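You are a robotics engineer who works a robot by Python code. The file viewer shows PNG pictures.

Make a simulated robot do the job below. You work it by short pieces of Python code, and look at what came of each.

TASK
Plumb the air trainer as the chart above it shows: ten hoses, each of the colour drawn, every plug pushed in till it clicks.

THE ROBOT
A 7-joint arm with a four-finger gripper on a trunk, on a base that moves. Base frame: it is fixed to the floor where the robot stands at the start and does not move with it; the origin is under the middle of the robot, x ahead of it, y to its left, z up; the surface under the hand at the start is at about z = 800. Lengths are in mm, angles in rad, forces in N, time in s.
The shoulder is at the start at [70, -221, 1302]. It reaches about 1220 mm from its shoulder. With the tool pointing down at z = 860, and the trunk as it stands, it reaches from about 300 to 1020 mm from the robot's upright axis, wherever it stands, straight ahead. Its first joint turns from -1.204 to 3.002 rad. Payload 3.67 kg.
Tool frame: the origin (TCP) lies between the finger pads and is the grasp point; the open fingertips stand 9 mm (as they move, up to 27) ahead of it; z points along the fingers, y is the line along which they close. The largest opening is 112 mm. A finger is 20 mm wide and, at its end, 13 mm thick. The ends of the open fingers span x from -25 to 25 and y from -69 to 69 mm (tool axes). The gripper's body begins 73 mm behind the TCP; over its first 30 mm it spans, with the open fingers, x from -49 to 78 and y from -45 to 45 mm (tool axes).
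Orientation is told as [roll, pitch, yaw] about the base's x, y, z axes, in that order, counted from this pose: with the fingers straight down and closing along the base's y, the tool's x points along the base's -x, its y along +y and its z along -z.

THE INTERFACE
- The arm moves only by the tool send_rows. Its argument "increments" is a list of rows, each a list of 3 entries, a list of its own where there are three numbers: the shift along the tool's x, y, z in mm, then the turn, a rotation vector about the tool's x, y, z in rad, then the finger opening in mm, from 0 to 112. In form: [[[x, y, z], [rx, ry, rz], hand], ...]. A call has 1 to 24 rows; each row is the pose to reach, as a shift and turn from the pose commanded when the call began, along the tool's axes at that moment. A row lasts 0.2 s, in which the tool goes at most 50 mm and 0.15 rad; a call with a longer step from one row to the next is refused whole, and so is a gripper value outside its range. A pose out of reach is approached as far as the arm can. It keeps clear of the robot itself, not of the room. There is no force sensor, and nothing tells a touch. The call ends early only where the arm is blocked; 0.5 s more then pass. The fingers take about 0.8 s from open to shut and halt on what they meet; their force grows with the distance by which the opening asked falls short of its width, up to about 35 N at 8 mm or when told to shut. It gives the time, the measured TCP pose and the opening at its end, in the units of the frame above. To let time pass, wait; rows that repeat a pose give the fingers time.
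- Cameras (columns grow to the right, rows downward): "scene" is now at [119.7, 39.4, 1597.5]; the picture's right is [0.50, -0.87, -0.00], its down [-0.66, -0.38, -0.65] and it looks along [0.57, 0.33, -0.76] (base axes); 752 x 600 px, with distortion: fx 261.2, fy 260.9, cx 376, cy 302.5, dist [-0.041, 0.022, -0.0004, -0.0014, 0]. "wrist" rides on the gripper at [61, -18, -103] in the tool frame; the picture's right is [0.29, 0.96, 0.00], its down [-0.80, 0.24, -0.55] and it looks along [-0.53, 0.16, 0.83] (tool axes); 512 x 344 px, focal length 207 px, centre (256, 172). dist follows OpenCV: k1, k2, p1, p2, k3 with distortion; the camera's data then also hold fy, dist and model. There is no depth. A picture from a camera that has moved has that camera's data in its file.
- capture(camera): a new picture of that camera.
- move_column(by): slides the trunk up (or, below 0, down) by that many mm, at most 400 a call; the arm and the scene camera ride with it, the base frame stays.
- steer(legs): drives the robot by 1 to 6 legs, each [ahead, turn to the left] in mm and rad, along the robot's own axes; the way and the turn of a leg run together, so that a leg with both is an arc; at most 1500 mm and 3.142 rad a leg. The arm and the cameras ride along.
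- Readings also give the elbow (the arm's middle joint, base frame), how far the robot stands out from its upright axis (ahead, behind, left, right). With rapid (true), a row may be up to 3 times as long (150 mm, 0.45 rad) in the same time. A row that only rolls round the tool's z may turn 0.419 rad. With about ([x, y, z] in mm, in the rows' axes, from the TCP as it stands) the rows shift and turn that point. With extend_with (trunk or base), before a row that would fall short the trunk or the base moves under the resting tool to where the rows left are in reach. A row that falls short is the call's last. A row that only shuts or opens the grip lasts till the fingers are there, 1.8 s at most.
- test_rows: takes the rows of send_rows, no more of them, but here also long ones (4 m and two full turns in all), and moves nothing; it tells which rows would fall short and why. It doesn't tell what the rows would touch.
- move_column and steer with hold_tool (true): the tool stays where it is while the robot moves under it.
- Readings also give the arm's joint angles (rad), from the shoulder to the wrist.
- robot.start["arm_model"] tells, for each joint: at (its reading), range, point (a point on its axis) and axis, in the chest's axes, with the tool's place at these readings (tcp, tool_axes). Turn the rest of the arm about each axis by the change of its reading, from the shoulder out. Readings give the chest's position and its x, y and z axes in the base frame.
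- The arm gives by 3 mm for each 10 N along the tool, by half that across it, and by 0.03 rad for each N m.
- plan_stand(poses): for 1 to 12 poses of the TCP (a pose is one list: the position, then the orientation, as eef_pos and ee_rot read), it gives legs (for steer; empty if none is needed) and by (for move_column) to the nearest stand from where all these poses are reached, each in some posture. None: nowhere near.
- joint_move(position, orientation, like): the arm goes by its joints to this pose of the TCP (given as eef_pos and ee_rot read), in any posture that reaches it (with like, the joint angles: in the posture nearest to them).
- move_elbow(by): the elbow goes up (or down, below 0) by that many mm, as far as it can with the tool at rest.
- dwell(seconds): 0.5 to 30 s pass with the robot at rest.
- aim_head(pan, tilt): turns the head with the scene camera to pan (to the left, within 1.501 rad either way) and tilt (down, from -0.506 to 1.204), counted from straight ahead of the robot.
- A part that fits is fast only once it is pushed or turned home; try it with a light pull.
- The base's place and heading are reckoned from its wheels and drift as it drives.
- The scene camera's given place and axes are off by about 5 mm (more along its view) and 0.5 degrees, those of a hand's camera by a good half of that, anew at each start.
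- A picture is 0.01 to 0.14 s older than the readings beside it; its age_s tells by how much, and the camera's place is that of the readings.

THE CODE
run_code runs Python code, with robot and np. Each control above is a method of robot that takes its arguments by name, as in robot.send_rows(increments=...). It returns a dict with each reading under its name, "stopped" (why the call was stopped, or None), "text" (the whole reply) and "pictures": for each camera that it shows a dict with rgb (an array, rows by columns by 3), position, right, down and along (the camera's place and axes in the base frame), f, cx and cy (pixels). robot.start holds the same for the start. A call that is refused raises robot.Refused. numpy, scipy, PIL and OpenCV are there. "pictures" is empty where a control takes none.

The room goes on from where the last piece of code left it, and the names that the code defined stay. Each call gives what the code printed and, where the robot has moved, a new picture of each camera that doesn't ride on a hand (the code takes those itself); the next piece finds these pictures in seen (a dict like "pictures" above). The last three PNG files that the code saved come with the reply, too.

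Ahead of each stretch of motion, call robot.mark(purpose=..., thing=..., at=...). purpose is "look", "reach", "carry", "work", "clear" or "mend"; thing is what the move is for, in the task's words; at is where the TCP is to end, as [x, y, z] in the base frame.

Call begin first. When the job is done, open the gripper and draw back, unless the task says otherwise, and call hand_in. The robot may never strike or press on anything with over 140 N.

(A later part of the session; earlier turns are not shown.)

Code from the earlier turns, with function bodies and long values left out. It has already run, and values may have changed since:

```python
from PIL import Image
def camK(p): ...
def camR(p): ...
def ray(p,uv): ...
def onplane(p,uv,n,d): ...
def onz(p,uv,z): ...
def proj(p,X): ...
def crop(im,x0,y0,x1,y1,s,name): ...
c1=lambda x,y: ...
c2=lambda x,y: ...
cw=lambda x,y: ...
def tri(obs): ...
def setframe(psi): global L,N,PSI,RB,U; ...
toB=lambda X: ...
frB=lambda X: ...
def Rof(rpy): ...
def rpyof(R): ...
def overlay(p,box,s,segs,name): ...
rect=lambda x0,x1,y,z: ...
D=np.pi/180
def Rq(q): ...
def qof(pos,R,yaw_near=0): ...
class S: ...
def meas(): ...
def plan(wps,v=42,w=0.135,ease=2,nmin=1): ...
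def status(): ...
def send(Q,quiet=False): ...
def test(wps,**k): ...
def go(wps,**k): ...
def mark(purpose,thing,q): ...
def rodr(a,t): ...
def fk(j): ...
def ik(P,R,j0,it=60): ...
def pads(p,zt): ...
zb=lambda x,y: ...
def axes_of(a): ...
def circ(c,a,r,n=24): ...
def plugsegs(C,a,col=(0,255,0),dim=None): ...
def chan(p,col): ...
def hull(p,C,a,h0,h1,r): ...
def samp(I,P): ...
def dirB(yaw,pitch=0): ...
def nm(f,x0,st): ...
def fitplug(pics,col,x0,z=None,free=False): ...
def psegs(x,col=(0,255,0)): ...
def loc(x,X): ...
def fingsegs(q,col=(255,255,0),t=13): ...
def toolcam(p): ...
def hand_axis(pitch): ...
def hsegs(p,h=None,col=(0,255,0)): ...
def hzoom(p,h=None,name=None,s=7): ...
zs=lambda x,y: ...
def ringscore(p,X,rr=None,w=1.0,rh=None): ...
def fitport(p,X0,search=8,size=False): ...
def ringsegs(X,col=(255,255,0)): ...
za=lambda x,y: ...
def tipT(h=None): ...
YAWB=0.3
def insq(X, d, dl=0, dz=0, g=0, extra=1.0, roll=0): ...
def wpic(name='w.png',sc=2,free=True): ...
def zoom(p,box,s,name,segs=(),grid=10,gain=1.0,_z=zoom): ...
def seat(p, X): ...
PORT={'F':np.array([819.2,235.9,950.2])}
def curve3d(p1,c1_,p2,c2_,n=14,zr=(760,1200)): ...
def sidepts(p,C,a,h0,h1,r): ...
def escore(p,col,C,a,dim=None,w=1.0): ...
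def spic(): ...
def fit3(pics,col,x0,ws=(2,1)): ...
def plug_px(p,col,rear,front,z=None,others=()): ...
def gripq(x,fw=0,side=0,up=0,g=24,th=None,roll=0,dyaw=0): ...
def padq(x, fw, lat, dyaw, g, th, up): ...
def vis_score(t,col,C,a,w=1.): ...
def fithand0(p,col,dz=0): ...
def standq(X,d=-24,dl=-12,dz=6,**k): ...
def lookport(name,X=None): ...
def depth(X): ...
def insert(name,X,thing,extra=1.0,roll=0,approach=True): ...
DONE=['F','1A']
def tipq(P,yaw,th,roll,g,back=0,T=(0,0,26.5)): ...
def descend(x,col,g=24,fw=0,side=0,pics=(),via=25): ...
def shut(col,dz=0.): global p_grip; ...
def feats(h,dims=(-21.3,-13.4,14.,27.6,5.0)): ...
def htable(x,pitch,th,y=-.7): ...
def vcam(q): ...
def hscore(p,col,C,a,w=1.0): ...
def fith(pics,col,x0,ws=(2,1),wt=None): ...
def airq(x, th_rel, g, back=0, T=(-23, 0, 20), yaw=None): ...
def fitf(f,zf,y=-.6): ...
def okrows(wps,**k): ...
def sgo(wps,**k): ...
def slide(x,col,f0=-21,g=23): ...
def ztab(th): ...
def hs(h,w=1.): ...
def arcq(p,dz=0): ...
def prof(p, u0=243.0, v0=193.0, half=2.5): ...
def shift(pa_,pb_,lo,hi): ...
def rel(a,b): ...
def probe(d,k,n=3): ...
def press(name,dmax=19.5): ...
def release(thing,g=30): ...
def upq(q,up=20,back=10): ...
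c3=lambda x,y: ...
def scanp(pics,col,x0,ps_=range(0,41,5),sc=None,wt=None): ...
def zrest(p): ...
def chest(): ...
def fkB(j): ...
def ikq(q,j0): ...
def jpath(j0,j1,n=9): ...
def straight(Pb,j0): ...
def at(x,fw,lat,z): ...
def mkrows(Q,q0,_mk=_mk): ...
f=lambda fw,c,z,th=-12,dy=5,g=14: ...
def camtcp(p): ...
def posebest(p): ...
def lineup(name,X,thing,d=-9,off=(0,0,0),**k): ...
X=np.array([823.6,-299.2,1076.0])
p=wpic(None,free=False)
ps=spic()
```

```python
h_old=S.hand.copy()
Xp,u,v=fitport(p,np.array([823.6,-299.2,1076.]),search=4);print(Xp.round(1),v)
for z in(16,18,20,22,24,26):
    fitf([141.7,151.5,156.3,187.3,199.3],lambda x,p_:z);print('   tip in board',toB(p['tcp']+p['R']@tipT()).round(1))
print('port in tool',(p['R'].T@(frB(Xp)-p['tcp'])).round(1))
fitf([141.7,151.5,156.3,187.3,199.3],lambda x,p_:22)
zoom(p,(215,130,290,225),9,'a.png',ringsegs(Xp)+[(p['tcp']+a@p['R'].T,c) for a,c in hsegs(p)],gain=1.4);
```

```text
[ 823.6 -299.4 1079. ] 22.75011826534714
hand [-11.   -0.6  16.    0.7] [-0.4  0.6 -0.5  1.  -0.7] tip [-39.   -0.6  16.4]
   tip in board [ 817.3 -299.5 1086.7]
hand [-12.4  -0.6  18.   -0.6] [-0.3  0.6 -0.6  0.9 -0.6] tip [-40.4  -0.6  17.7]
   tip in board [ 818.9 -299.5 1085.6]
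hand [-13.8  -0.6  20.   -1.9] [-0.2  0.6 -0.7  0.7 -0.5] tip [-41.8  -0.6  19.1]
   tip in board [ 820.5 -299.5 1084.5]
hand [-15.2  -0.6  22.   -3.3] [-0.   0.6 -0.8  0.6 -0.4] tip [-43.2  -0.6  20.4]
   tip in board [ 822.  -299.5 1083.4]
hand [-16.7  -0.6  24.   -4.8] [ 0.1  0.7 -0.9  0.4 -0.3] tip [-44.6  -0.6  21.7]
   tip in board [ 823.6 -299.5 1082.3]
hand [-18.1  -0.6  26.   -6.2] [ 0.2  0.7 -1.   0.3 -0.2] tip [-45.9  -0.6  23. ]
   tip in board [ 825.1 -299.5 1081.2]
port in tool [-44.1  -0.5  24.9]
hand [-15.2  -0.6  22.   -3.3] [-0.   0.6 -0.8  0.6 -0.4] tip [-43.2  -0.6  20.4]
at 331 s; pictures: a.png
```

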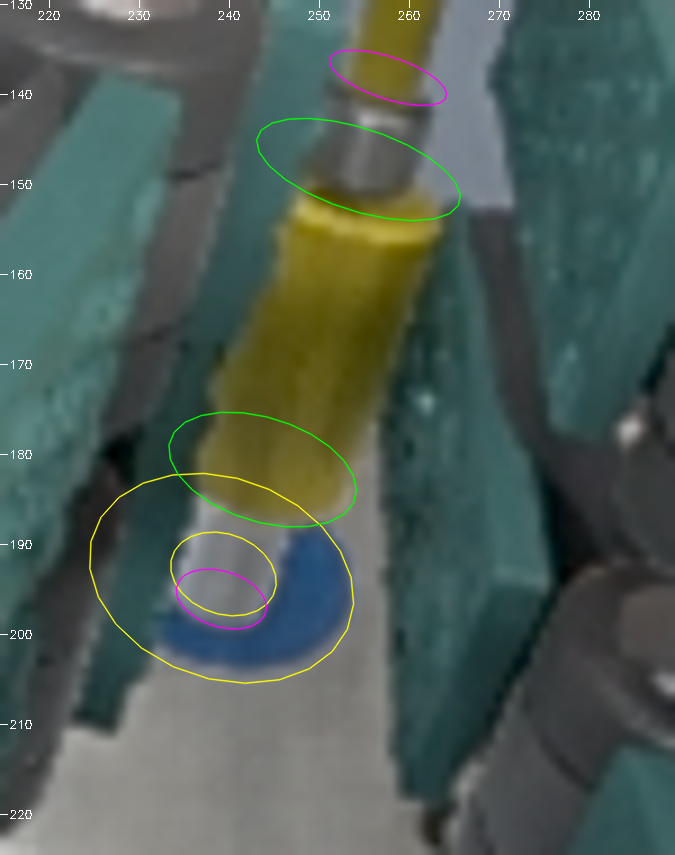

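```python
fitf([141.7,151.5,156.3,187.3,199.3],lambda x,p_:24)
Tt=tipT().copy()
tq=lambda n,z,th: tipq((n,-299.5,z),YAWB,th,0,0,T=Tt)
mark('mend','yellow hose plug',tq(832,1046,15))
W=[tq(815,1080,9),tq(812,1050,13),tq(817,1033,15),tq(831,1032,15)]
Q=list(plan(W,v=16,ease=1))+[tq(831,z,15) for z in(1036,1040,1043,1046,1046)]
send(Q)
p=wpic(None,free=False);print('tip (old grip) at',toB(p['tcp']+p['R']@Tt).round(1))
zoom(p,(220,130,280,215),10,'a.png',gain=1.5);
```

```text
hand [-16.7  -0.6  24.   -4.8] [ 0.1  0.7 -0.9  0.4 -0.3] tip [-44.6  -0.6  21.7]
t 332.9 meas [ 781.7 -299.4 1050.3    0.5   13.9   -0.2] err [-0.6 -0.3 -5.1  0.2 -1.1 -0.2] gap 15.7 J [ 2.19  1.28  0.78  1.97  1.45  1.18 -2.22] elb [ 400. -630. 1379.] 
tip (old grip) at [ 829.6 -299.4 1040.2]
at 334 s; pictures: scene, a.png
```

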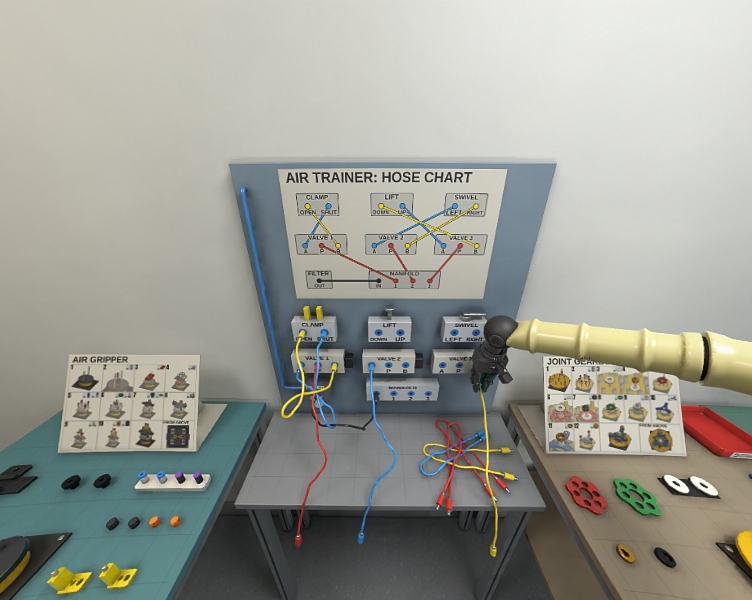

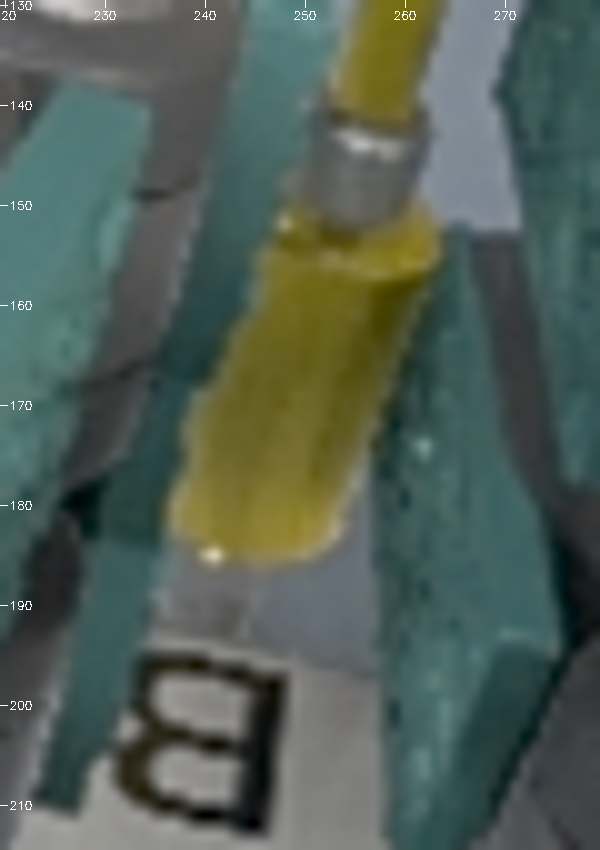

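```python
fitf([142.3,152.3,157.5,185.7,np.nan],lambda x,p_:24.2)
send([tq(831,z,15) for z in(1048.5,1051.5,1051.5)])
p=wpic(None,free=False)
Image.fromarray(zoom(p,(220,130,280,215),10,None,gain=1.5)).save('a.png')
```

```text
hand [-15.4  -0.6  24.2   3.9] [ 0.6  0.4 -1.  -0. ] tip [-43.3  -0.6  26.1]
t 334.2 meas [ 781.7 -300.3 1059.     0.3   14.9   -0.2] err [-0.7 -1.2 -1.9 -0.  -0.1 -0.2] gap 15.7 J [ 2.2   1.29  0.78  1.98  1.44  1.18 -2.21] elb [ 397. -635. 1380.]
at 335 s; pictures: scene, a.png
```

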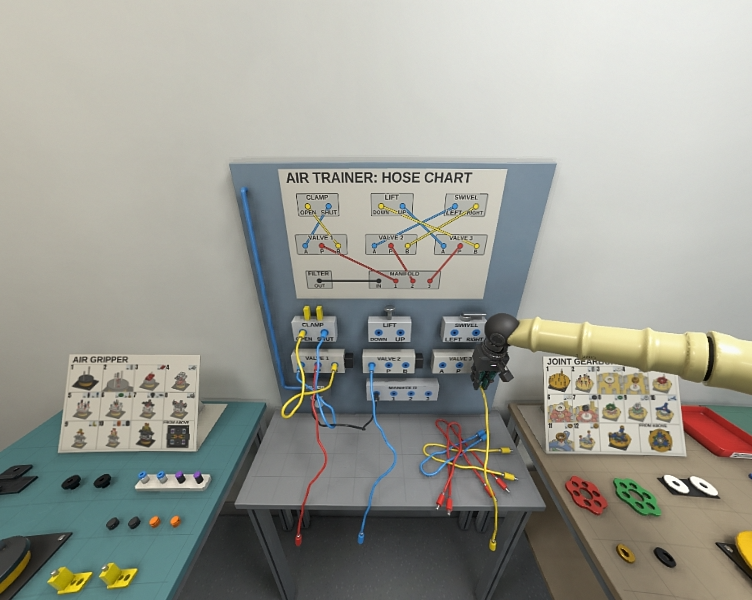

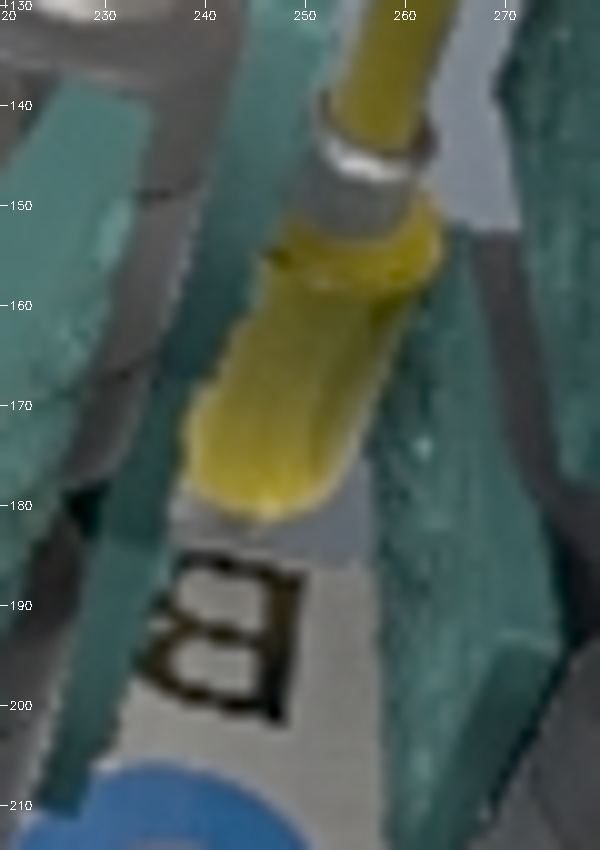

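```python
fitf([144.6,153.5,159.5,181.5,np.nan],lambda x,p_:24.5)
X=np.array([823.,-299.3,1075.3]);qs=standq(X,d=-20,dl=4,dz=0);print(qs.round(1))
mark('mend','yellow hose plug',qs)
send([tq(831,1048,15),tq(824,1047,15),tq(812,1048,15.5)]+list(np.linspace(tq(812,1048,15.5),qs,4)[1:])+[qs])
p_grip=wpic(None)
X2,u,v=fitport(p_grip,X,search=5);print(X2.round(1),v,toB(onz(p_grip,u,1075.3)).round(1),camtcp(p_grip).round(1))
Image.fromarray(np.hstack([zoom(p_grip,(220,130,280,225),10,None,gain=1.5),zoom(p_grip,(220,130,280,225),10,None,ringsegs(X2)+[(p_grip['tcp']+a@p_grip['R'].T,c) for a,c in hsegs(p_grip)],gain=1.5)])).save('a.png')
```

```text
hand [-13.3  -0.6  24.5  16.6] [ 0.8  0.2 -1.2  0.1] tip [-40.1  -0.6  32.5]
[ 754.9 -295.  1094.1    0.3   17.6    0.     0. ]
t 336.3 meas [ 755.5 -295.1 1092.1    0.4   17.4   -0.1] err [ 0.6 -0.1 -2.   0.1 -0.3 -0.1] gap 15.7 J [ 2.28  1.35  0.79  2.07  1.4   1.25 -2.17] elb [ 372. -650. 1371.] 
[ 823.  -298.5 1076.8] 50.48073185641246 [ 825.5 -298.2 1075.3] [ 754.6 -295.4 1093.6]
at 337 s; pictures: scene, a.png
```

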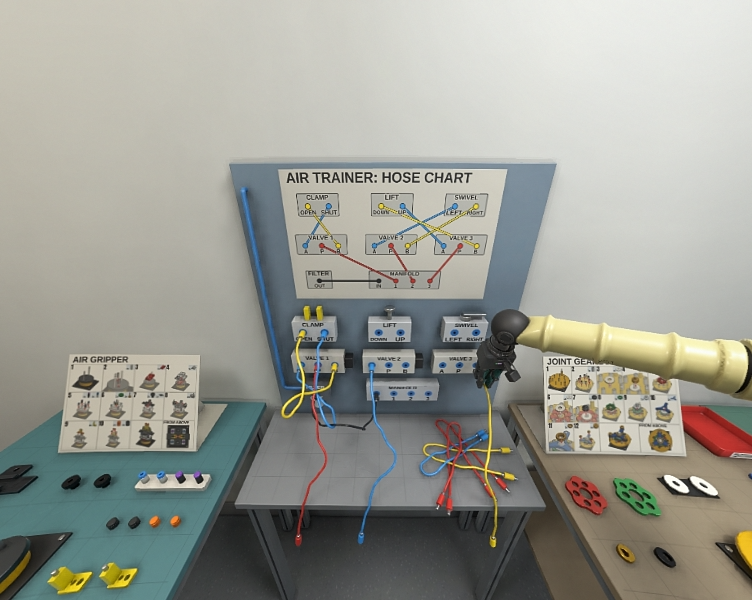

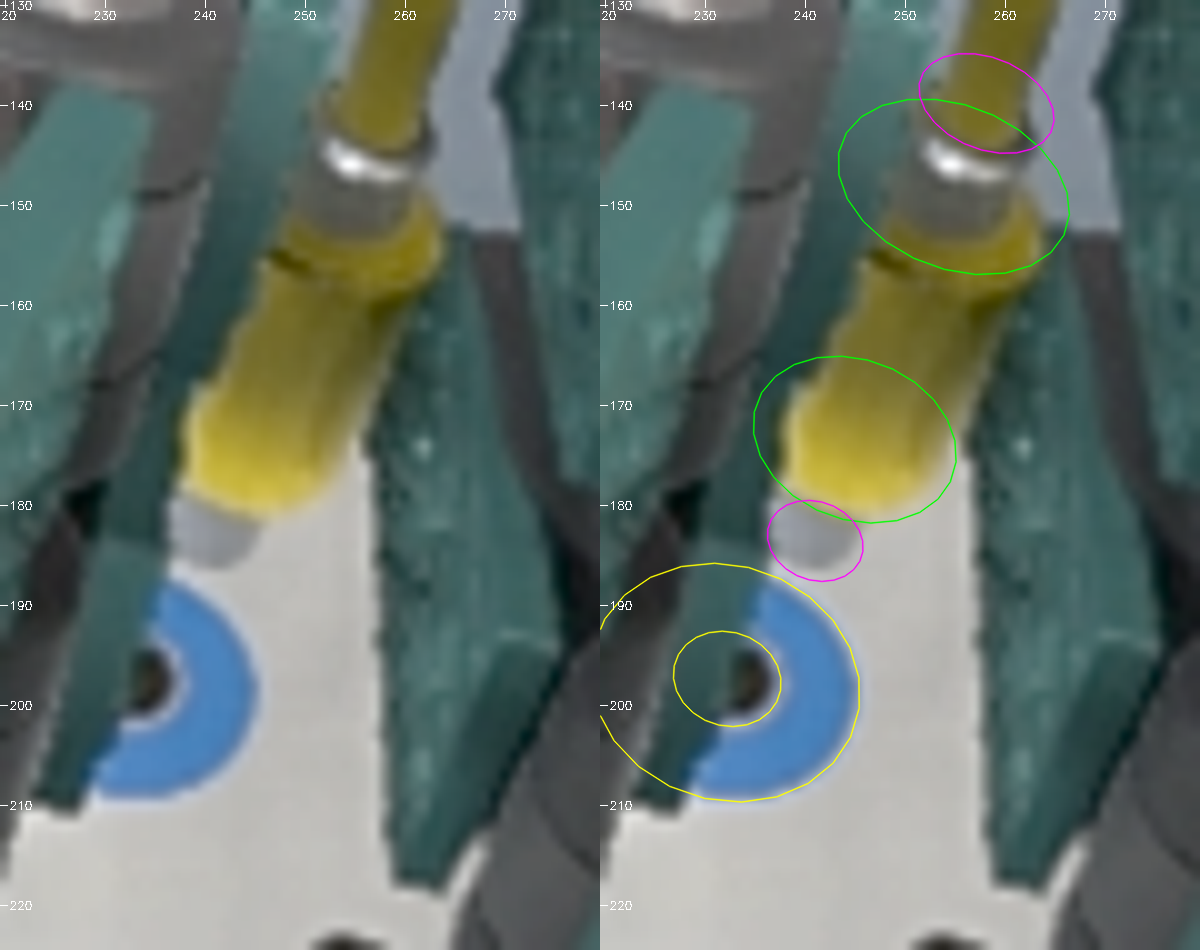

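```python
fitf([144.7,153.5,159.0,181.2,186.5],lambda x,p_:24.8)
def entry_look(X,name='a.png'):
    p=wpic(None,free=False);X2,u,v=fitport(p,X,search=5);t=toolcam(p)
    # depth at which the ring's centre would lie on the plug's axis, and the sideways miss
    a=hand_axis(S.hand[3]);ds=np.arange(-15,16,.1);U=proj(t,tipT()[None]-ds[:,None]*a[None]);i=np.linalg.norm(U-u,axis=1).argmin()
    print('ring on axis at depth',round(ds[i],1),'miss px',(u-U[i]).round(1),'score',round(v),'seat',seat(p,X),'arm depth',depth(X).round(1),'cam',(toB(frB(camtcp(p))+p['R']@tipT())-X).round(1),'tilt err',round((meas()-S.q)[4],2))
    zoom(p,(215,130,290,225),9,name,ringsegs(X2)+[(p['tcp']+a_@p['R'].T,c) for a_,c in hsegs(p)],gain=1.4);return p
X=np.array([824.3,-298.9,1075.5]);k=dict(extra=0.5,roll=0);S.X=X;S.k=k
mark('work','yellow hose plug into valve 3 B',insq(X,12.5,**k))
q0=np.r_[S.q,0];q1=insq(X,-8,**k)
send([q0+(q1-q0)*f for f in(.4,.9)]+[insq(X,d,**k) for d in(-5,-2,1,3.5,3.5)])
p=entry_look(X)
```

```text
hand [-13.1  -0.6  24.8  17.3] [ 0.7  0.1 -0.8 -0.1  0.1] tip [-39.9  -0.6  33.1]
t 338.2 meas [ 779.  -299.1 1095.8    0.2   17.8    0.1] err [-0.7 -0.5  1.  -0.1 -0.   0.1] gap 15.7 J [ 2.26  1.32  0.79  2.02  1.42  1.22 -2.2 ] elb [ 383. -643. 1378.] 
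ring on axis at depth 8.2 miss px [0.7 0.3] score 35 seat (np.float64(4.9), np.float64(38.3)) arm depth [ 2.8 -0.6  0.9] cam [ 1.5 -0.7  2.6] tilt err -0.01
at 338 s; pictures: scene, a.png
```

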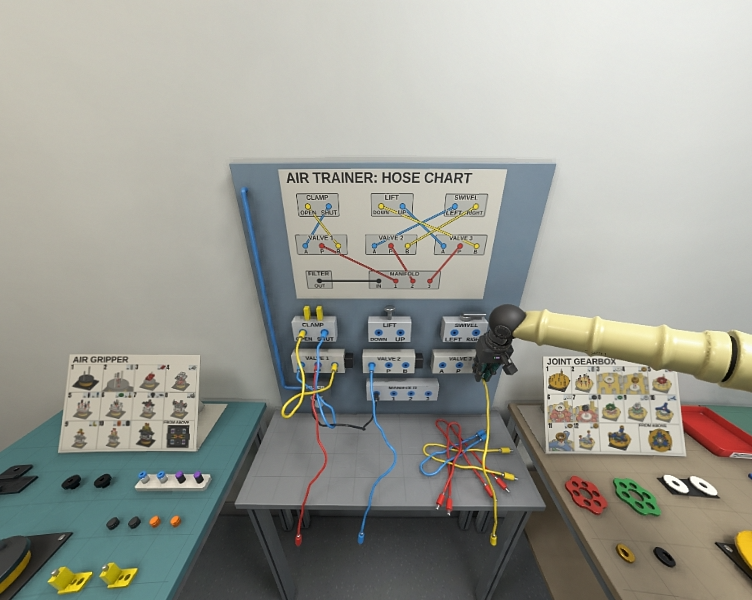

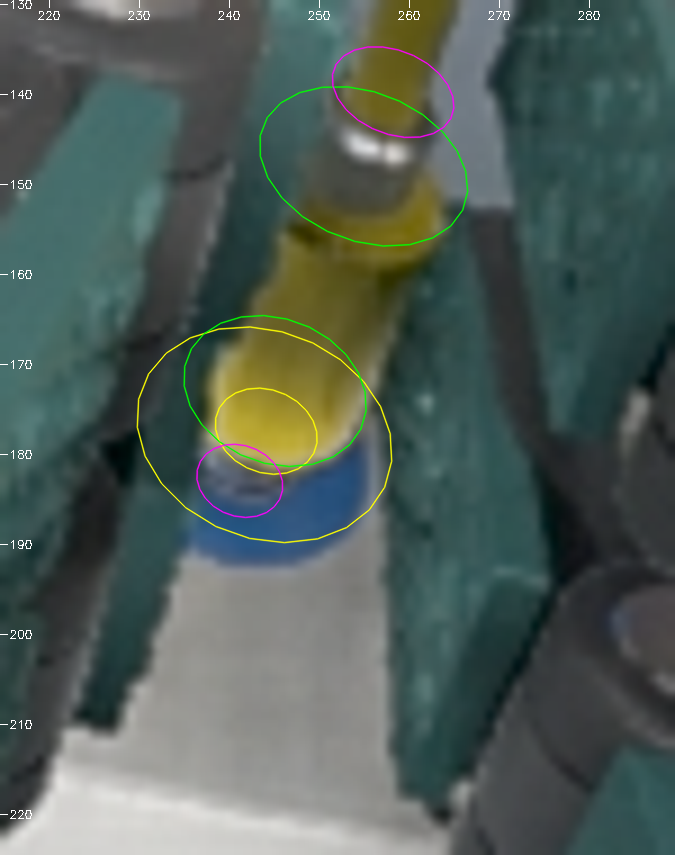

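```python
S.X=np.array([822.5,-299.3,1075.8]);ok=press('3B')
```

```text
pressed: tip at [11.8  0.4  0.1] seat 13.1 gap px 5.8 tilt err -0.7
pulled to 9.9 : tip at [13.  -0.1  0.9] moved px -0.8 in hand px 0.0
HOLDS port est [ 822.4 -299.1 1076.3]
at 341 s; pictures: scene, a.png
```

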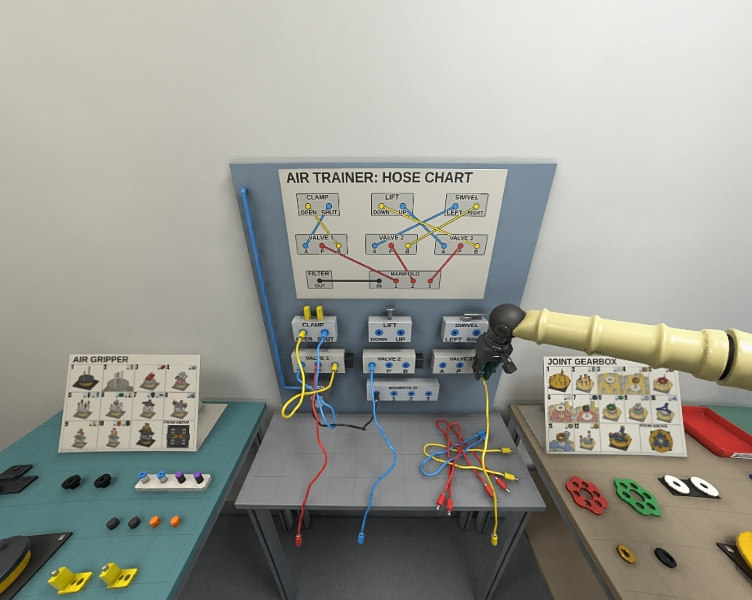

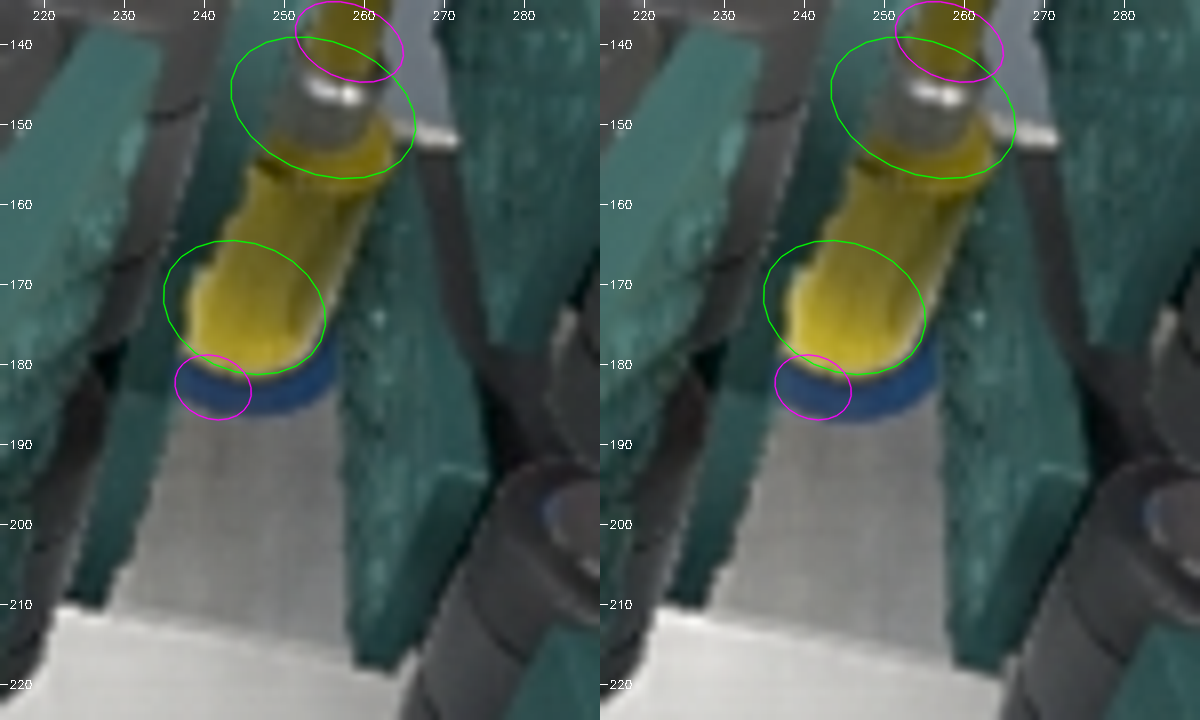

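```python
def edges(p,col=None):
    # sub-pixel places, along the plug's line in the picture, of the body's front edge and the ring's far edge
    t=toolcam(p);a=hand_axis(S.hand[3]);u0=proj(t,S.hand[:3]+a*14);d=proj(t,tipT())-u0;d/=np.linalg.norm(d);nrm=np.array([d[1],-d[0]])
    if nrm[0]<0:nrm=-nrm
    s=np.arange(0,22,.1);I=p['rgb'].astype(float)
    Pf=np.mean([np.stack([samp(I[...,c],u0+nrm*o+s[:,None]*d-d*(o*o/22.)) for c in range(3)],1) for o in np.arange(-1,3.1,.5)],0)
    return s,Pf
def ringpos(p):
    s,Pf=edges(p);b=Pf[:,2]-Pf[:,0];g=np.gradient(b);m=(s>10)&(s<21);i=np.where(m)[0][g[m].argmin()]
    w=np.clip(-g[i-15:i+16],0,None)**2;re=(s[i-15:i+16]*w).sum()/w.sum()
    gn=np.linalg.norm(np.gradient(Pf,axis=0),axis=1);m=(s>re-8.5)&(s<re-3.2);i=np.where(m)[0][gn[m].argmax()];w=gn[i-12:i+13]**2;fe=(s[i-12:i+13]*w).sum()/w.sum()
    return np.round([fe,re,re-fe],2)
pp,pl=S.pics[-2],S.pics[-1]
send([insq(S.X,12.4,**S.k)]*2,quiet=True);pn=wpic(None,free=False)
print('push',ringpos(pp),'pull',ringpos(pl),'neutral',ringpos(pn),depth(S.X).round(1))
for n_,p_ in(('push',pp),('pull',pl),('neutral',pn)): print(n_,(camtcp(p_)-p_['cmd'][:3]).round(1),(p_['m']-p_['cmd']).round(1))
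```

```text
push [ 8.72 13.89  5.17] pull [ 8.73 14.33  5.6 ] neutral [ 8.84 14.51  5.67] [13.1 -0.1  0.8]
push [-7.3  0.1  2.4] [-7.5  0.3  0.7  0.1 -0.7 -0.1]
pull [ 2.1 -0.1  0.9] [ 3.  -0.4  0.5  0.4  0.5  0. ]
neutral [ 0.2 -0.3  0.5] [ 0.6 -0.4  0.5  0.3  0.4  0.1]
at 342 s; pictures: scene
```

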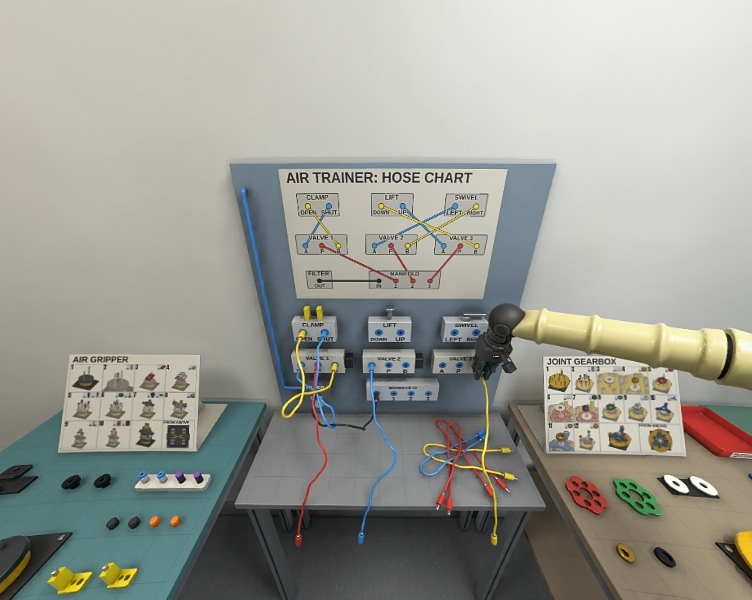

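```python
DONE.append('3B') if isinstance(DONE,list) else DONE.add('3B')
PORT['3B']=np.array([822.6,-299.3,1076.])
q=np.r_[S.q,30];mark('clear','yellow hose plug',q+[-30,0,35,0,0,0,0]);send([np.r_[q[:6],6],q],quiet=True)
ps=spic()
for i,p in enumerate(S.pics):
    if p['q'][2]<800: print(i,p['q'].round(1))
print([ (l[0].round()) for l in S.log if l[0][2]<900 and l[0][0]<540])
zoom(ps,(280,490,320,560),10,'s.png',psegs(np.array([510,215,720,180,-67.])),gain=1.3);
```

```text
43 [482.3 122.9 769.  181.  -54.1   2.2]
44 [508.9 122.5 748.1 181.  -54.1   2.6]
45 [508.9 122.6 748.  181.  -54.1   2.6]
[array([528., 166., 856.,   5.,   0.,   8.]), array([528., 166., 856.,   5.,   0.,   8.]), array([500.,  75., 885., 150., -18.,   0.]), array([470., 120., 846., 178., -30.,   0.]), array([482., 123., 769., 181., -54.,   2.]), array([509., 123., 748., 181., -54.,   3.]), array([509., 123., 748., 181., -54.,   3.])]
at 343 s; pictures: scene, s.png
```

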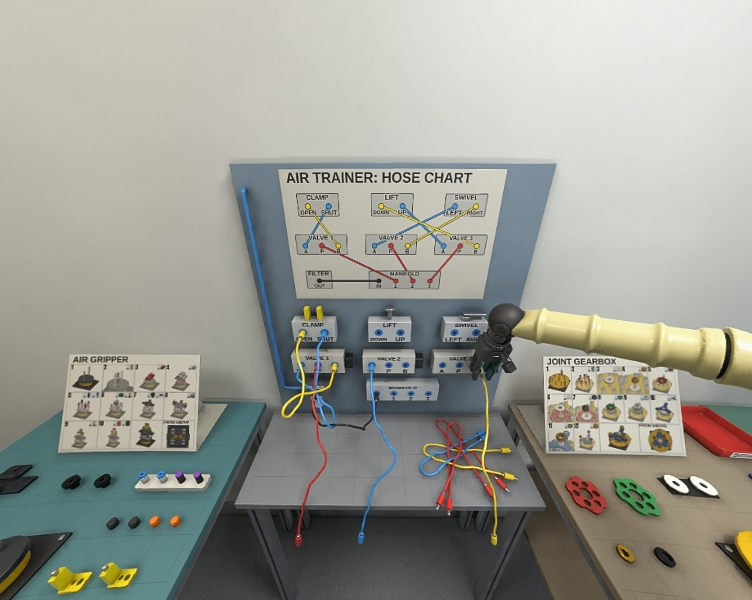

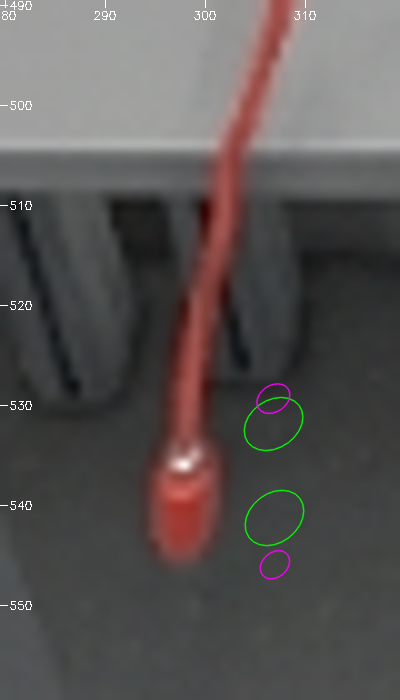

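```python
X=PORT['IN'];print(X)
S.hand=np.array([-23.5,-.6,22.5,10.]);S.col='k'
qg=insq(X,11.8,g=30,extra=0,roll=30);qp=np.r_[qg[:3]-toB(Rq(qg)[:,2])*32,qg[3:]];print(qg.round(1),qp.round(1))
mark('mend','black hose plug at manifold IN',qg)
sgo([upq(q,up=30),(725,-255,1150,0,14,3,30),(715,-130,1085,0,11,20,30),qp+[-12,-22,22,0,0,0,0],qp])
p1=wpic('w.png')
xk=np.array([X[0]+11.8-28,X[1],X[2],YAWB,0])
zoom(p1,(210,110,300,225),8,'a.png',psegs(xk)+ringsegs(X),gain=1.5);
```

```text
[820.3  25.  950.4]
[777.1  16.2 966.4   0.3  10.   30.   30. ] [771.6   0.4 993.6   0.3  10.   30.   30. ]
t 345.7 meas [771.7   0.7 993.9   0.2   9.9  29.9] err [ 0.   0.3  0.3 -0.1 -0.1 -0.1] gap 30.5 J [ 1.89  0.93  0.92  1.94  1.66  0.59 -1.94] elb [ 540. -498. 1386.]
at 346 s; pictures: scene, w.png, a.png
```

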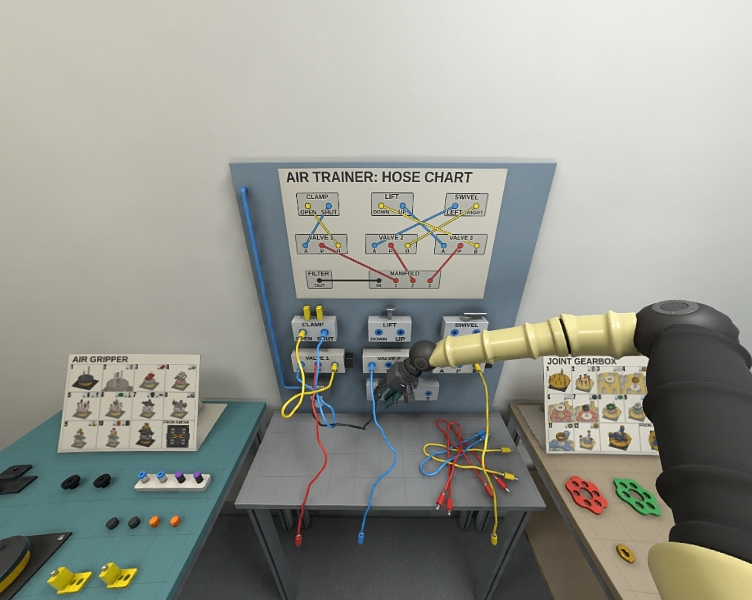

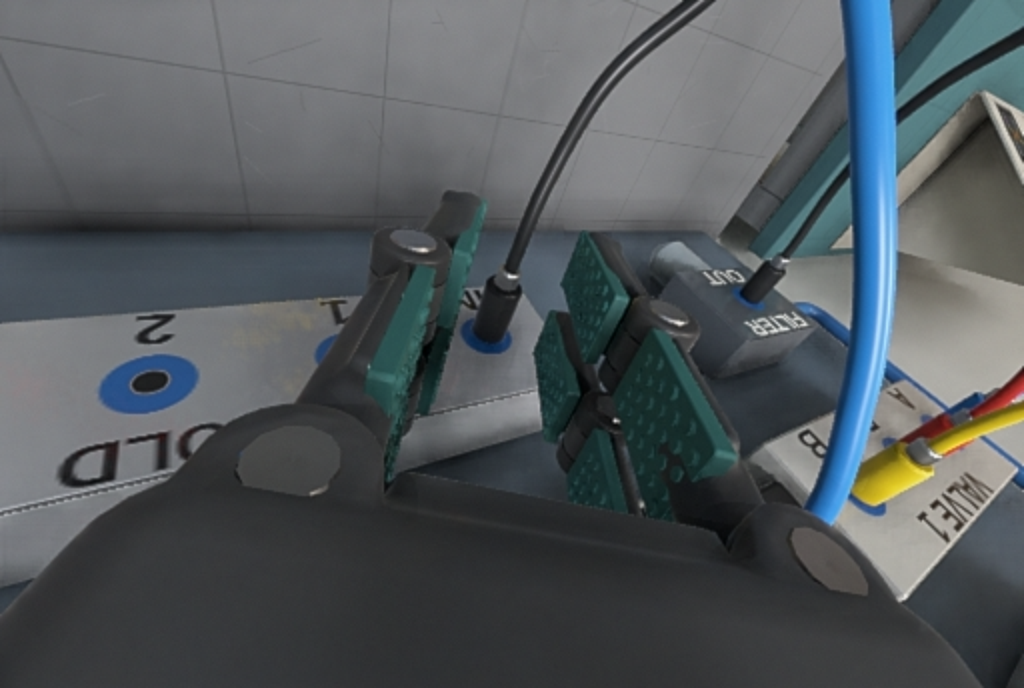

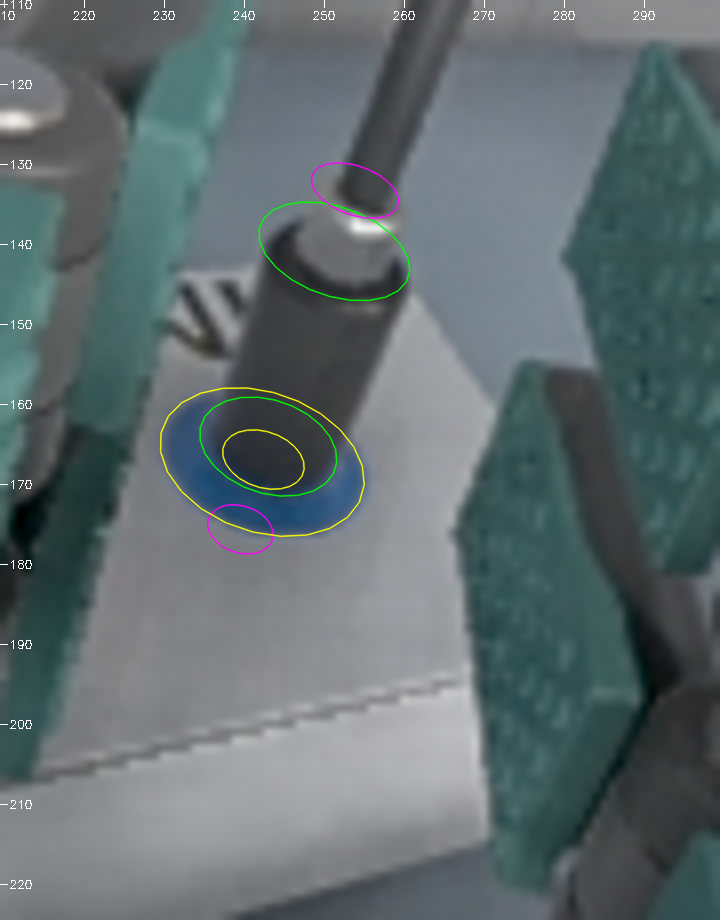

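```python
for i,l in enumerate(S.log):
    c,m,g,t=l
    if c[0]>750 and t<232 and abs(c[3])<3 and g<20: print(i,round(t,1),'l,z',c[1:3].round(),'cmd n',round(c[0],1),'meas',round(m[0],1),'lag',round(m[0]-c[0],1),'tilt',round(m[4]-c[4],1))
```

```text
8 21.2 l,z [236. 968.] cmd n 756.4 meas 756.5 lag 0.0 tilt -0.1
9 22.4 l,z [237. 969.] cmd n 770.4 meas 763.7 lag -6.7 tilt -0.9
10 23.9 l,z [237. 972.] cmd n 765.2 meas 764.5 lag -0.7 tilt -0.2
11 25.0 l,z [236. 972.] cmd n 771.7 meas 770.5 lag -1.3 tilt -0.2
12 26.4 l,z [236. 972.] cmd n 779.7 meas 776.0 lag -3.7 tilt -0.5
13 27.1 l,z [236. 970.] cmd n 782.7 meas 777.3 lag -5.4 tilt -0.5
14 27.8 l,z [236. 969.] cmd n 784.9 meas 777.2 lag -7.7 tilt -1.1
15 28.9 l,z [236. 971.] cmd n 774.4 meas 777.2 lag 2.8 tilt 0.3
27 53.1 l,z [ 271. 1095.] cmd n 768.2 meas 767.6 lag -0.6 tilt 0.0
28 54.7 l,z [ 271. 1095.] cmd n 783.7 meas 778.0 lag -5.7 tilt -0.6
29 55.8 l,z [ 271. 1095.] cmd n 774.1 meas 777.8 lag 3.7 tilt 0.2
44 86.5 l,z [ 25. 966.] cmd n 766.3 meas 765.4 lag -0.9 tilt -0.2
45 88.1 l,z [ 25. 966.] cmd n 781.8 meas 774.8 lag -7.0 tilt -0.7
46 89.2 l,z [ 25. 966.] cmd n 770.9 meas 775.0 lag 4.1 tilt -0.0
56 110.1 l,z [ 182. 1215.] cmd n 767.1 meas 767.0 lag -0.1 tilt -0.3
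57 111.7 l,z [ 182. 1215.] cmd n 782.6 meas 778.5 lag -4.1 tilt -0.8
58 112.8 l,z [ 182. 1215.] cmd n 774.6 meas 778.4 lag 3.8 tilt 0.2
70 141.7 l,z [  40. 1094.] cmd n 768.6 meas 767.6 lag -1.0 tilt -0.2
71 143.3 l,z [  40. 1094.] cmd n 784.1 meas 779.3 lag -4.8 tilt -0.4
72 144.7 l,z [  40. 1095.] cmd n 775.5 meas 779.2 lag 3.7 tilt 0.3
82 176.1 l,z [ 250. 1150.] cmd n 755.0 meas 753.5 lag -1.5 tilt -0.1
83 180.1 l,z [ 249. 1176.] cmd n 769.2 meas 768.7 lag -0.4 tilt -0.5
84 181.3 l,z [ 249. 1178.] cmd n 771.2 meas 772.0 lag 0.8 tilt -0.4
86 186.5 l,z [ 224. 1094.] cmd n 768.1 meas 766.1 lag -2.0 tilt -0.2
87 188.3 l,z [ 224. 1094.] cmd n 783.6 meas 775.1 lag -8.4 tilt -0.9
88 189.7 l,z [ 224. 1095.] cmd n 771.1 meas 773.4 lag 2.3 tilt 0.4
89 190.7 l,z [ 224. 1095.] cmd n 768.9 meas 772.6 lag 3.7 tilt 0.5
90 191.6 l,z [ 224. 1095.] cmd n 767.1 meas 767.5 lag 0.4 tilt 0.4
91 192.5 l,z [ 224. 1095.] cmd n 765.3 meas 764.5 lag -0.8 tilt 0.1
92 194.5 l,z [ 224. 1095.] cmd n 772.2 meas 768.3 lag -3.9 tilt -0.3
93 195.5 l,z [ 224. 1095.] cmd n 775.2 meas 770.7 lag -4.5 tilt -0.4
94 196.3 l,z [ 224. 1095.] cmd n 777.7 meas 771.8 lag -5.9 tilt -0.5
95 197.0 l,z [ 224. 1095.] cmd n 780.2 meas 775.9 lag -4.3 tilt -0.4
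96 197.7 l,z [ 224. 1095.] cmd n 782.7 meas 776.1 lag -6.6 tilt -1.0
97 198.5 l,z [ 224. 1095.] cmd n 775.3 meas 775.7 lag 0.4 tilt 0.0
98 199.3 l,z [ 224. 1095.] cmd n 772.8 meas 775.5 lag 2.7 tilt 0.4
99 200.0 l,z [ 224. 1095.] cmd n 771.3 meas 775.4 lag 4.1 tilt 0.5
100 200.9 l,z [ 224. 1095.] cmd n 773.8 meas 775.4 lag 1.7 tilt 0.3
101 201.6 l,z [ 224. 1095.] cmd n 775.3 meas 775.5 lag 0.2 tilt 0.1
102 202.1 l,z [ 224. 1095.] cmd n 772.3 meas 775.4 lag 3.1 tilt 0.3
103 202.8 l,z [ 224. 1095.] cmd n 769.8 meas 772.6 lag 2.9 tilt 0.4
104 203.6 l,z [ 224. 1095.] cmd n 768.3 meas 769.7 lag 1.4 tilt 0.3
105 206.3 l,z [ 224. 1095.] cmd n 780.7 meas 775.9 lag -4.8 tilt -0.9
106 207.3 l,z [ 224. 1095.] cmd n 781.7 meas 776.0 lag -5.7 tilt -0.9
107 208.4 l,z [ 224. 1095.] cmd n 784.2 meas 776.0 lag -8.2 tilt -1.0
108 209.3 l,z [ 224. 1095.] cmd n 786.2 meas 776.2 lag -10.0 tilt -1.4
109 210.2 l,z [ 224. 1095.] cmd n 788.2 meas 776.4 lag -11.8 tilt -1.4
110 211.0 l,z [ 224. 1095.] cmd n 775.3 meas 775.7 lag 0.5 tilt -0.1
111 211.7 l,z [ 224. 1095.] cmd n 773.3 meas 777.3 lag 4.1 tilt 0.4
112 212.4 l,z [ 224. 1095.] cmd n 772.1 meas 776.8 lag 4.7 tilt 0.6
113 213.2 l,z [ 224. 1095.] cmd n 770.9 meas 774.9 lag 4.0 tilt 0.2
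114 213.9 l,z [ 224. 1095.] cmd n 769.7 meas 775.7 lag 6.0 tilt 0.3
115 217.6 l,z [ 224. 1095.] cmd n 776.2 meas 775.5 lag -0.7 tilt -0.4
117 219.0 l,z [ 224. 1095.] cmd n 776.0 meas 776.1 lag 0.1 tilt -0.3
118 219.7 l,z [ 224. 1095.] cmd n 772.7 meas 775.8 lag 3.1 tilt 0.0
119 220.4 l,z [ 224. 1095.] cmd n 770.7 meas 776.1 lag 5.4 tilt 0.0
120 222.3 l,z [ 224. 1095.] cmd n 765.8 meas 765.7 lag -0.1 tilt -0.2
121 224.2 l,z [ 224. 1095.] cmd n 782.3 meas 775.5 lag -6.8 tilt -0.8
122 225.3 l,z [ 224. 1095.] cmd n 773.3 meas 776.2 lag 2.8 tilt 0.1
at 346 s; pictures: none, as the robot has not moved
```

```python
send([qp+(qg-qp)*f for f in(.25,.6,.9,1)]+[np.r_[qg[:6],0]])
p_grip=wpic(None,free=False)
k=dict(extra=0,roll=30);S.X=X;S.k=k
send([insq(X,d,**k) for d in(9,5.5,2,-2,-6,-8,-8)])
p=wpic(None,free=False)
Image.fromarray(np.hstack([hzoom(p_grip,s=8),zoom(p,(215,135,290,225),8,None,ringsegs(X)+[(p['tcp']+a@p['R'].T,c) for a,c in hsegs(p)],gain=1.5)])).save('a.png');print(depth(X))
```

```text
t 347.3 meas [775.8  16.4 963.6   0.3   9.9  29.9] err [-1.3  0.2 -2.8  0.  -0.1 -0.1] gap 16.1 J [ 1.85  0.88  0.91  1.9   1.62  0.55 -1.91] elb [ 555. -480. 1375.] 
t 349.1 meas [757.6  14.3 965.7   0.2   9.9  29.9] err [ 0.3 -1.9 -0.7 -0.1 -0.1 -0.1] gap 15.7 J [ 1.86  0.9   0.89  1.95  1.57  0.54 -1.84] elb [ 553. -483. 1379.] 
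[-7.737 -1.989 -0.737]
at 349 s; pictures: scene, a.png
```

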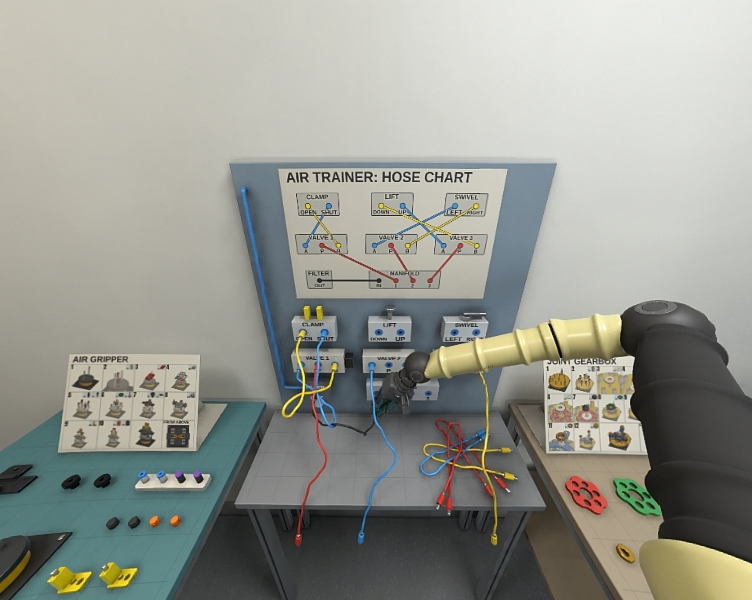

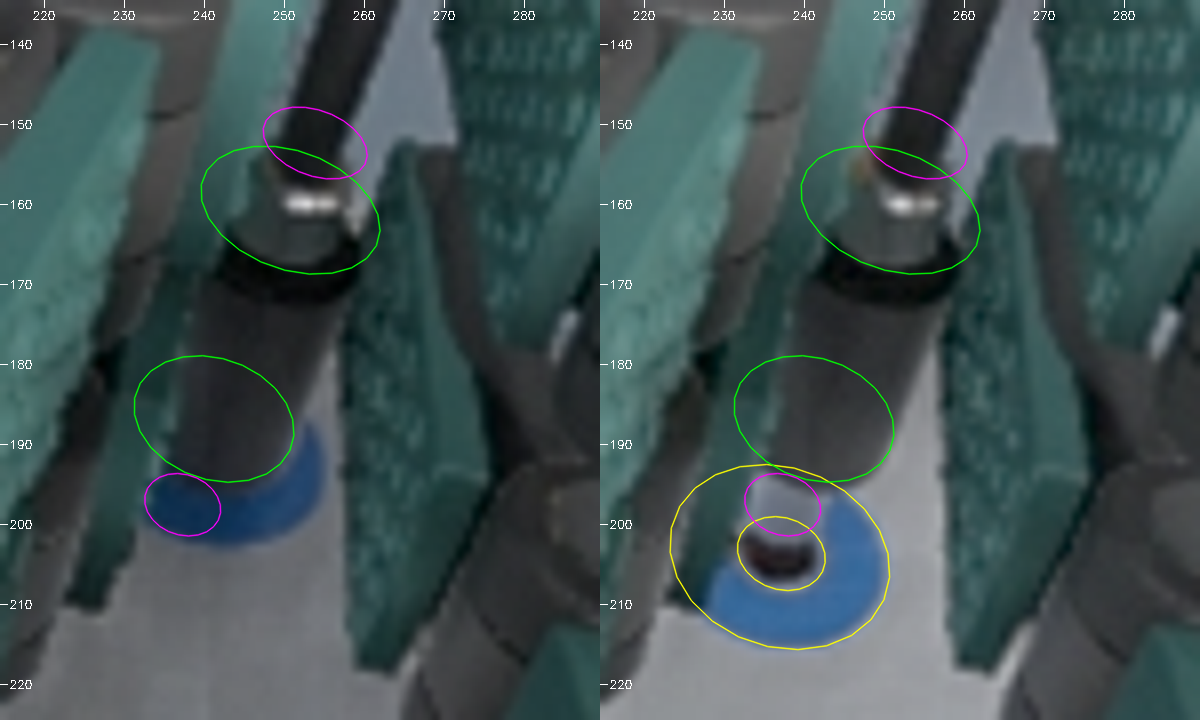

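```python
pt=p_grip['R'].T@(frB(X)-p_grip['tcp']);print('port in tool at grip',pt.round(1),camtcp(p_grip)-p_grip['cmd'][:3],camtcp(p)-p['cmd'][:3])
fitf([158.3,167.5,172.3,196.0,202.6],lambda x,p_:pt[2]-(x-pt[0])*np.tan(10*D))
k=dict(extra=10-S.hand[3],roll=30);S.k=k
tip=toB(p['tcp']+p['R']@tipT());X2,u,v=fitport(p,X,search=3);print(X2.round(1),'port-tip',(X2-tip).round(1),'cmd-wise',(X2-toB(frB(S.q[:3])+Rq(S.q)@tipT())).round(1))
```

```text
port in tool at grip [-41.1   0.1  23.5] [-1.328  0.924 -1.075] [-1.539 -1.348  0.005]
hand [-23.2  -0.6  20.3  10.3] [ 0.6 -0.2 -0.6  0.2 -0. ] tip [-50.8  -0.6  25.3]
[820.3  24.7 950.4] port-tip [ 9.1  2.5 -1.2] cmd-wise [ 8.6  0.7 -1.7]
at 349 s; pictures: none, as the robot has not moved
```

```python
Xc=X+[0,.5,.2];S.X=Xc
mark('work','black hose plug into manifold IN',insq(Xc,12.5,**k))
send([insq(Xc,d,**k) for d in(-6,-3,0,2.5,2.5)])
p=entry_look(X)
```

```text
t 350.2 meas [766.3  16.1 964.2   0.1   9.9  29.9] err [-2.1 -1.6 -0.7 -0.2 -0.1 -0.1] gap 15.7 J [ 1.86  0.88  0.9   1.93  1.6   0.54 -1.87] elb [ 558. -483. 1379.] 
ring on axis at depth 1.8 miss px [0.2 0. ] score 23 seat (np.float64(2.7), np.float64(39.5)) arm depth [ 0.4 -1.2 -0.5] cam [0.7 0.9 1. ] tilt err -0.08
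at 350 s; pictures: scene, a.png
```

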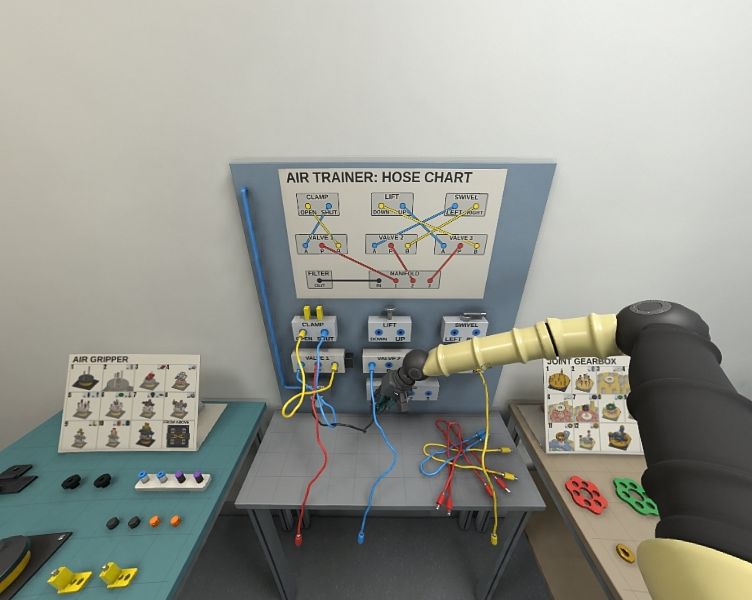

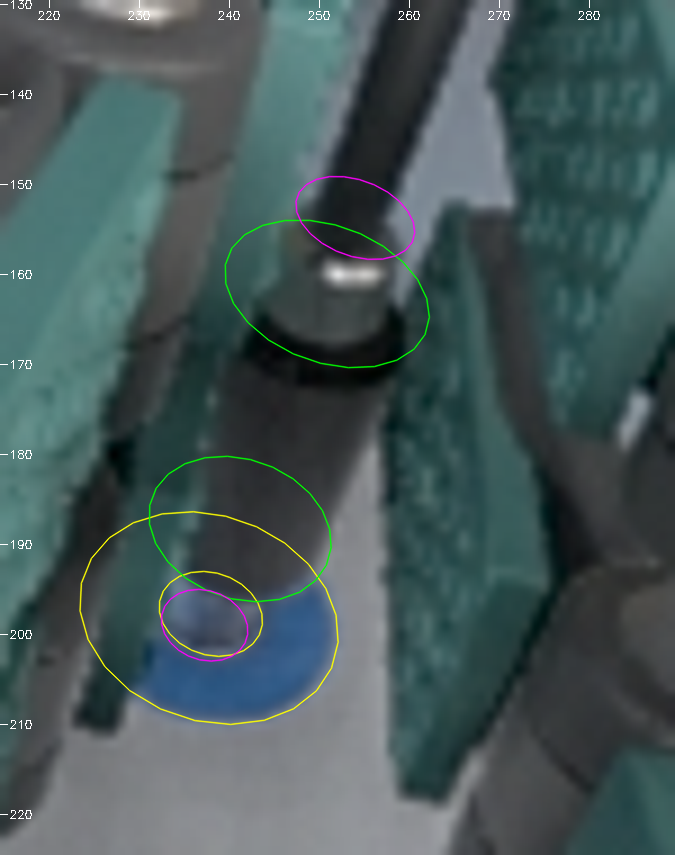

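```python
def press(name,dmax=19.5):
    X,k=S.X,S.k
    def dd(p): return (depth(X)+(toB(frB(camtcp(p))+p['R']@tipT())-X))/2
    send([insq(X,d,**k) for d in(6.5,10,13.5,16.5,dmax,dmax,dmax)],quiet=True);p1=wpic(None,free=False);e1=dd(p1);g1=ringpos(p1)
    print('pressed: tip at',e1.round(1),'seat',seat(p1,X)[0],'edges',g1,'tilt err',round((meas()-S.q)[4],1))
    for _ in range(2):
      if g1[2]>7.2: break
      if dmax-e1[0]<5.5 or g1[2]>5.8:
        dmax+=2.5;send([insq(X,d,**k) for d in(dmax,dmax,dmax)],quiet=True);e0,g0=e1,g1;p1=wpic(None,free=False);e1=dd(p1);g1=ringpos(p1)
        print('more: tip at',e1.round(1),'edges',g1)
        if abs(g1[2]-g0[2])<.3: e1=(e0+e1)/2;break
    if g1[2]>6.4 or e1[0]<10.5:
        send([insq(X,e1[0]+1,**k)],quiet=True);hzoom(p1,name='a.png',s=9);print('NOT HOME');return False
    k2=dict(k);dp=e1[0]-1.7
    send([insq(X,e1[0]+3,**k2),insq(X,e1[0],**k2),insq(X,dp,**k2),insq(X,dp,**k2),insq(X,dp,**k2)],quiet=True);p2=wpic(None,free=False);e2=dd(p2);g2=ringpos(p2);mv=g2[2]-g1[2]
    print('pulled to',round(dp,1),': tip at',e2.round(1),'edges',g2,'moved px',round(mv,2))
    Image.fromarray(np.hstack([hzoom(p1,s=8),hzoom(p2,s=8)])).save('a.png')
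    S.seated=(e1+e2)/2;S.k2=k2;ok=mv<0.65
    print('HOLDS' if ok else 'MOVED','port est',(X+S.seated-[12.5,0,0]).round(1));return ok
ok=press('IN')
```

```text
pressed: tip at [11.8 -0.1 -0.1] seat 12.9 edges [ 8.24 13.52  5.27] tilt err -0.7
pulled to 10.1 : tip at [12.  -0.8  0.4] edges [ 8.31 13.8   5.49] moved px 0.22
HOLDS port est [819.7  25.1 950.7]
at 353 s; pictures: scene, a.png
```

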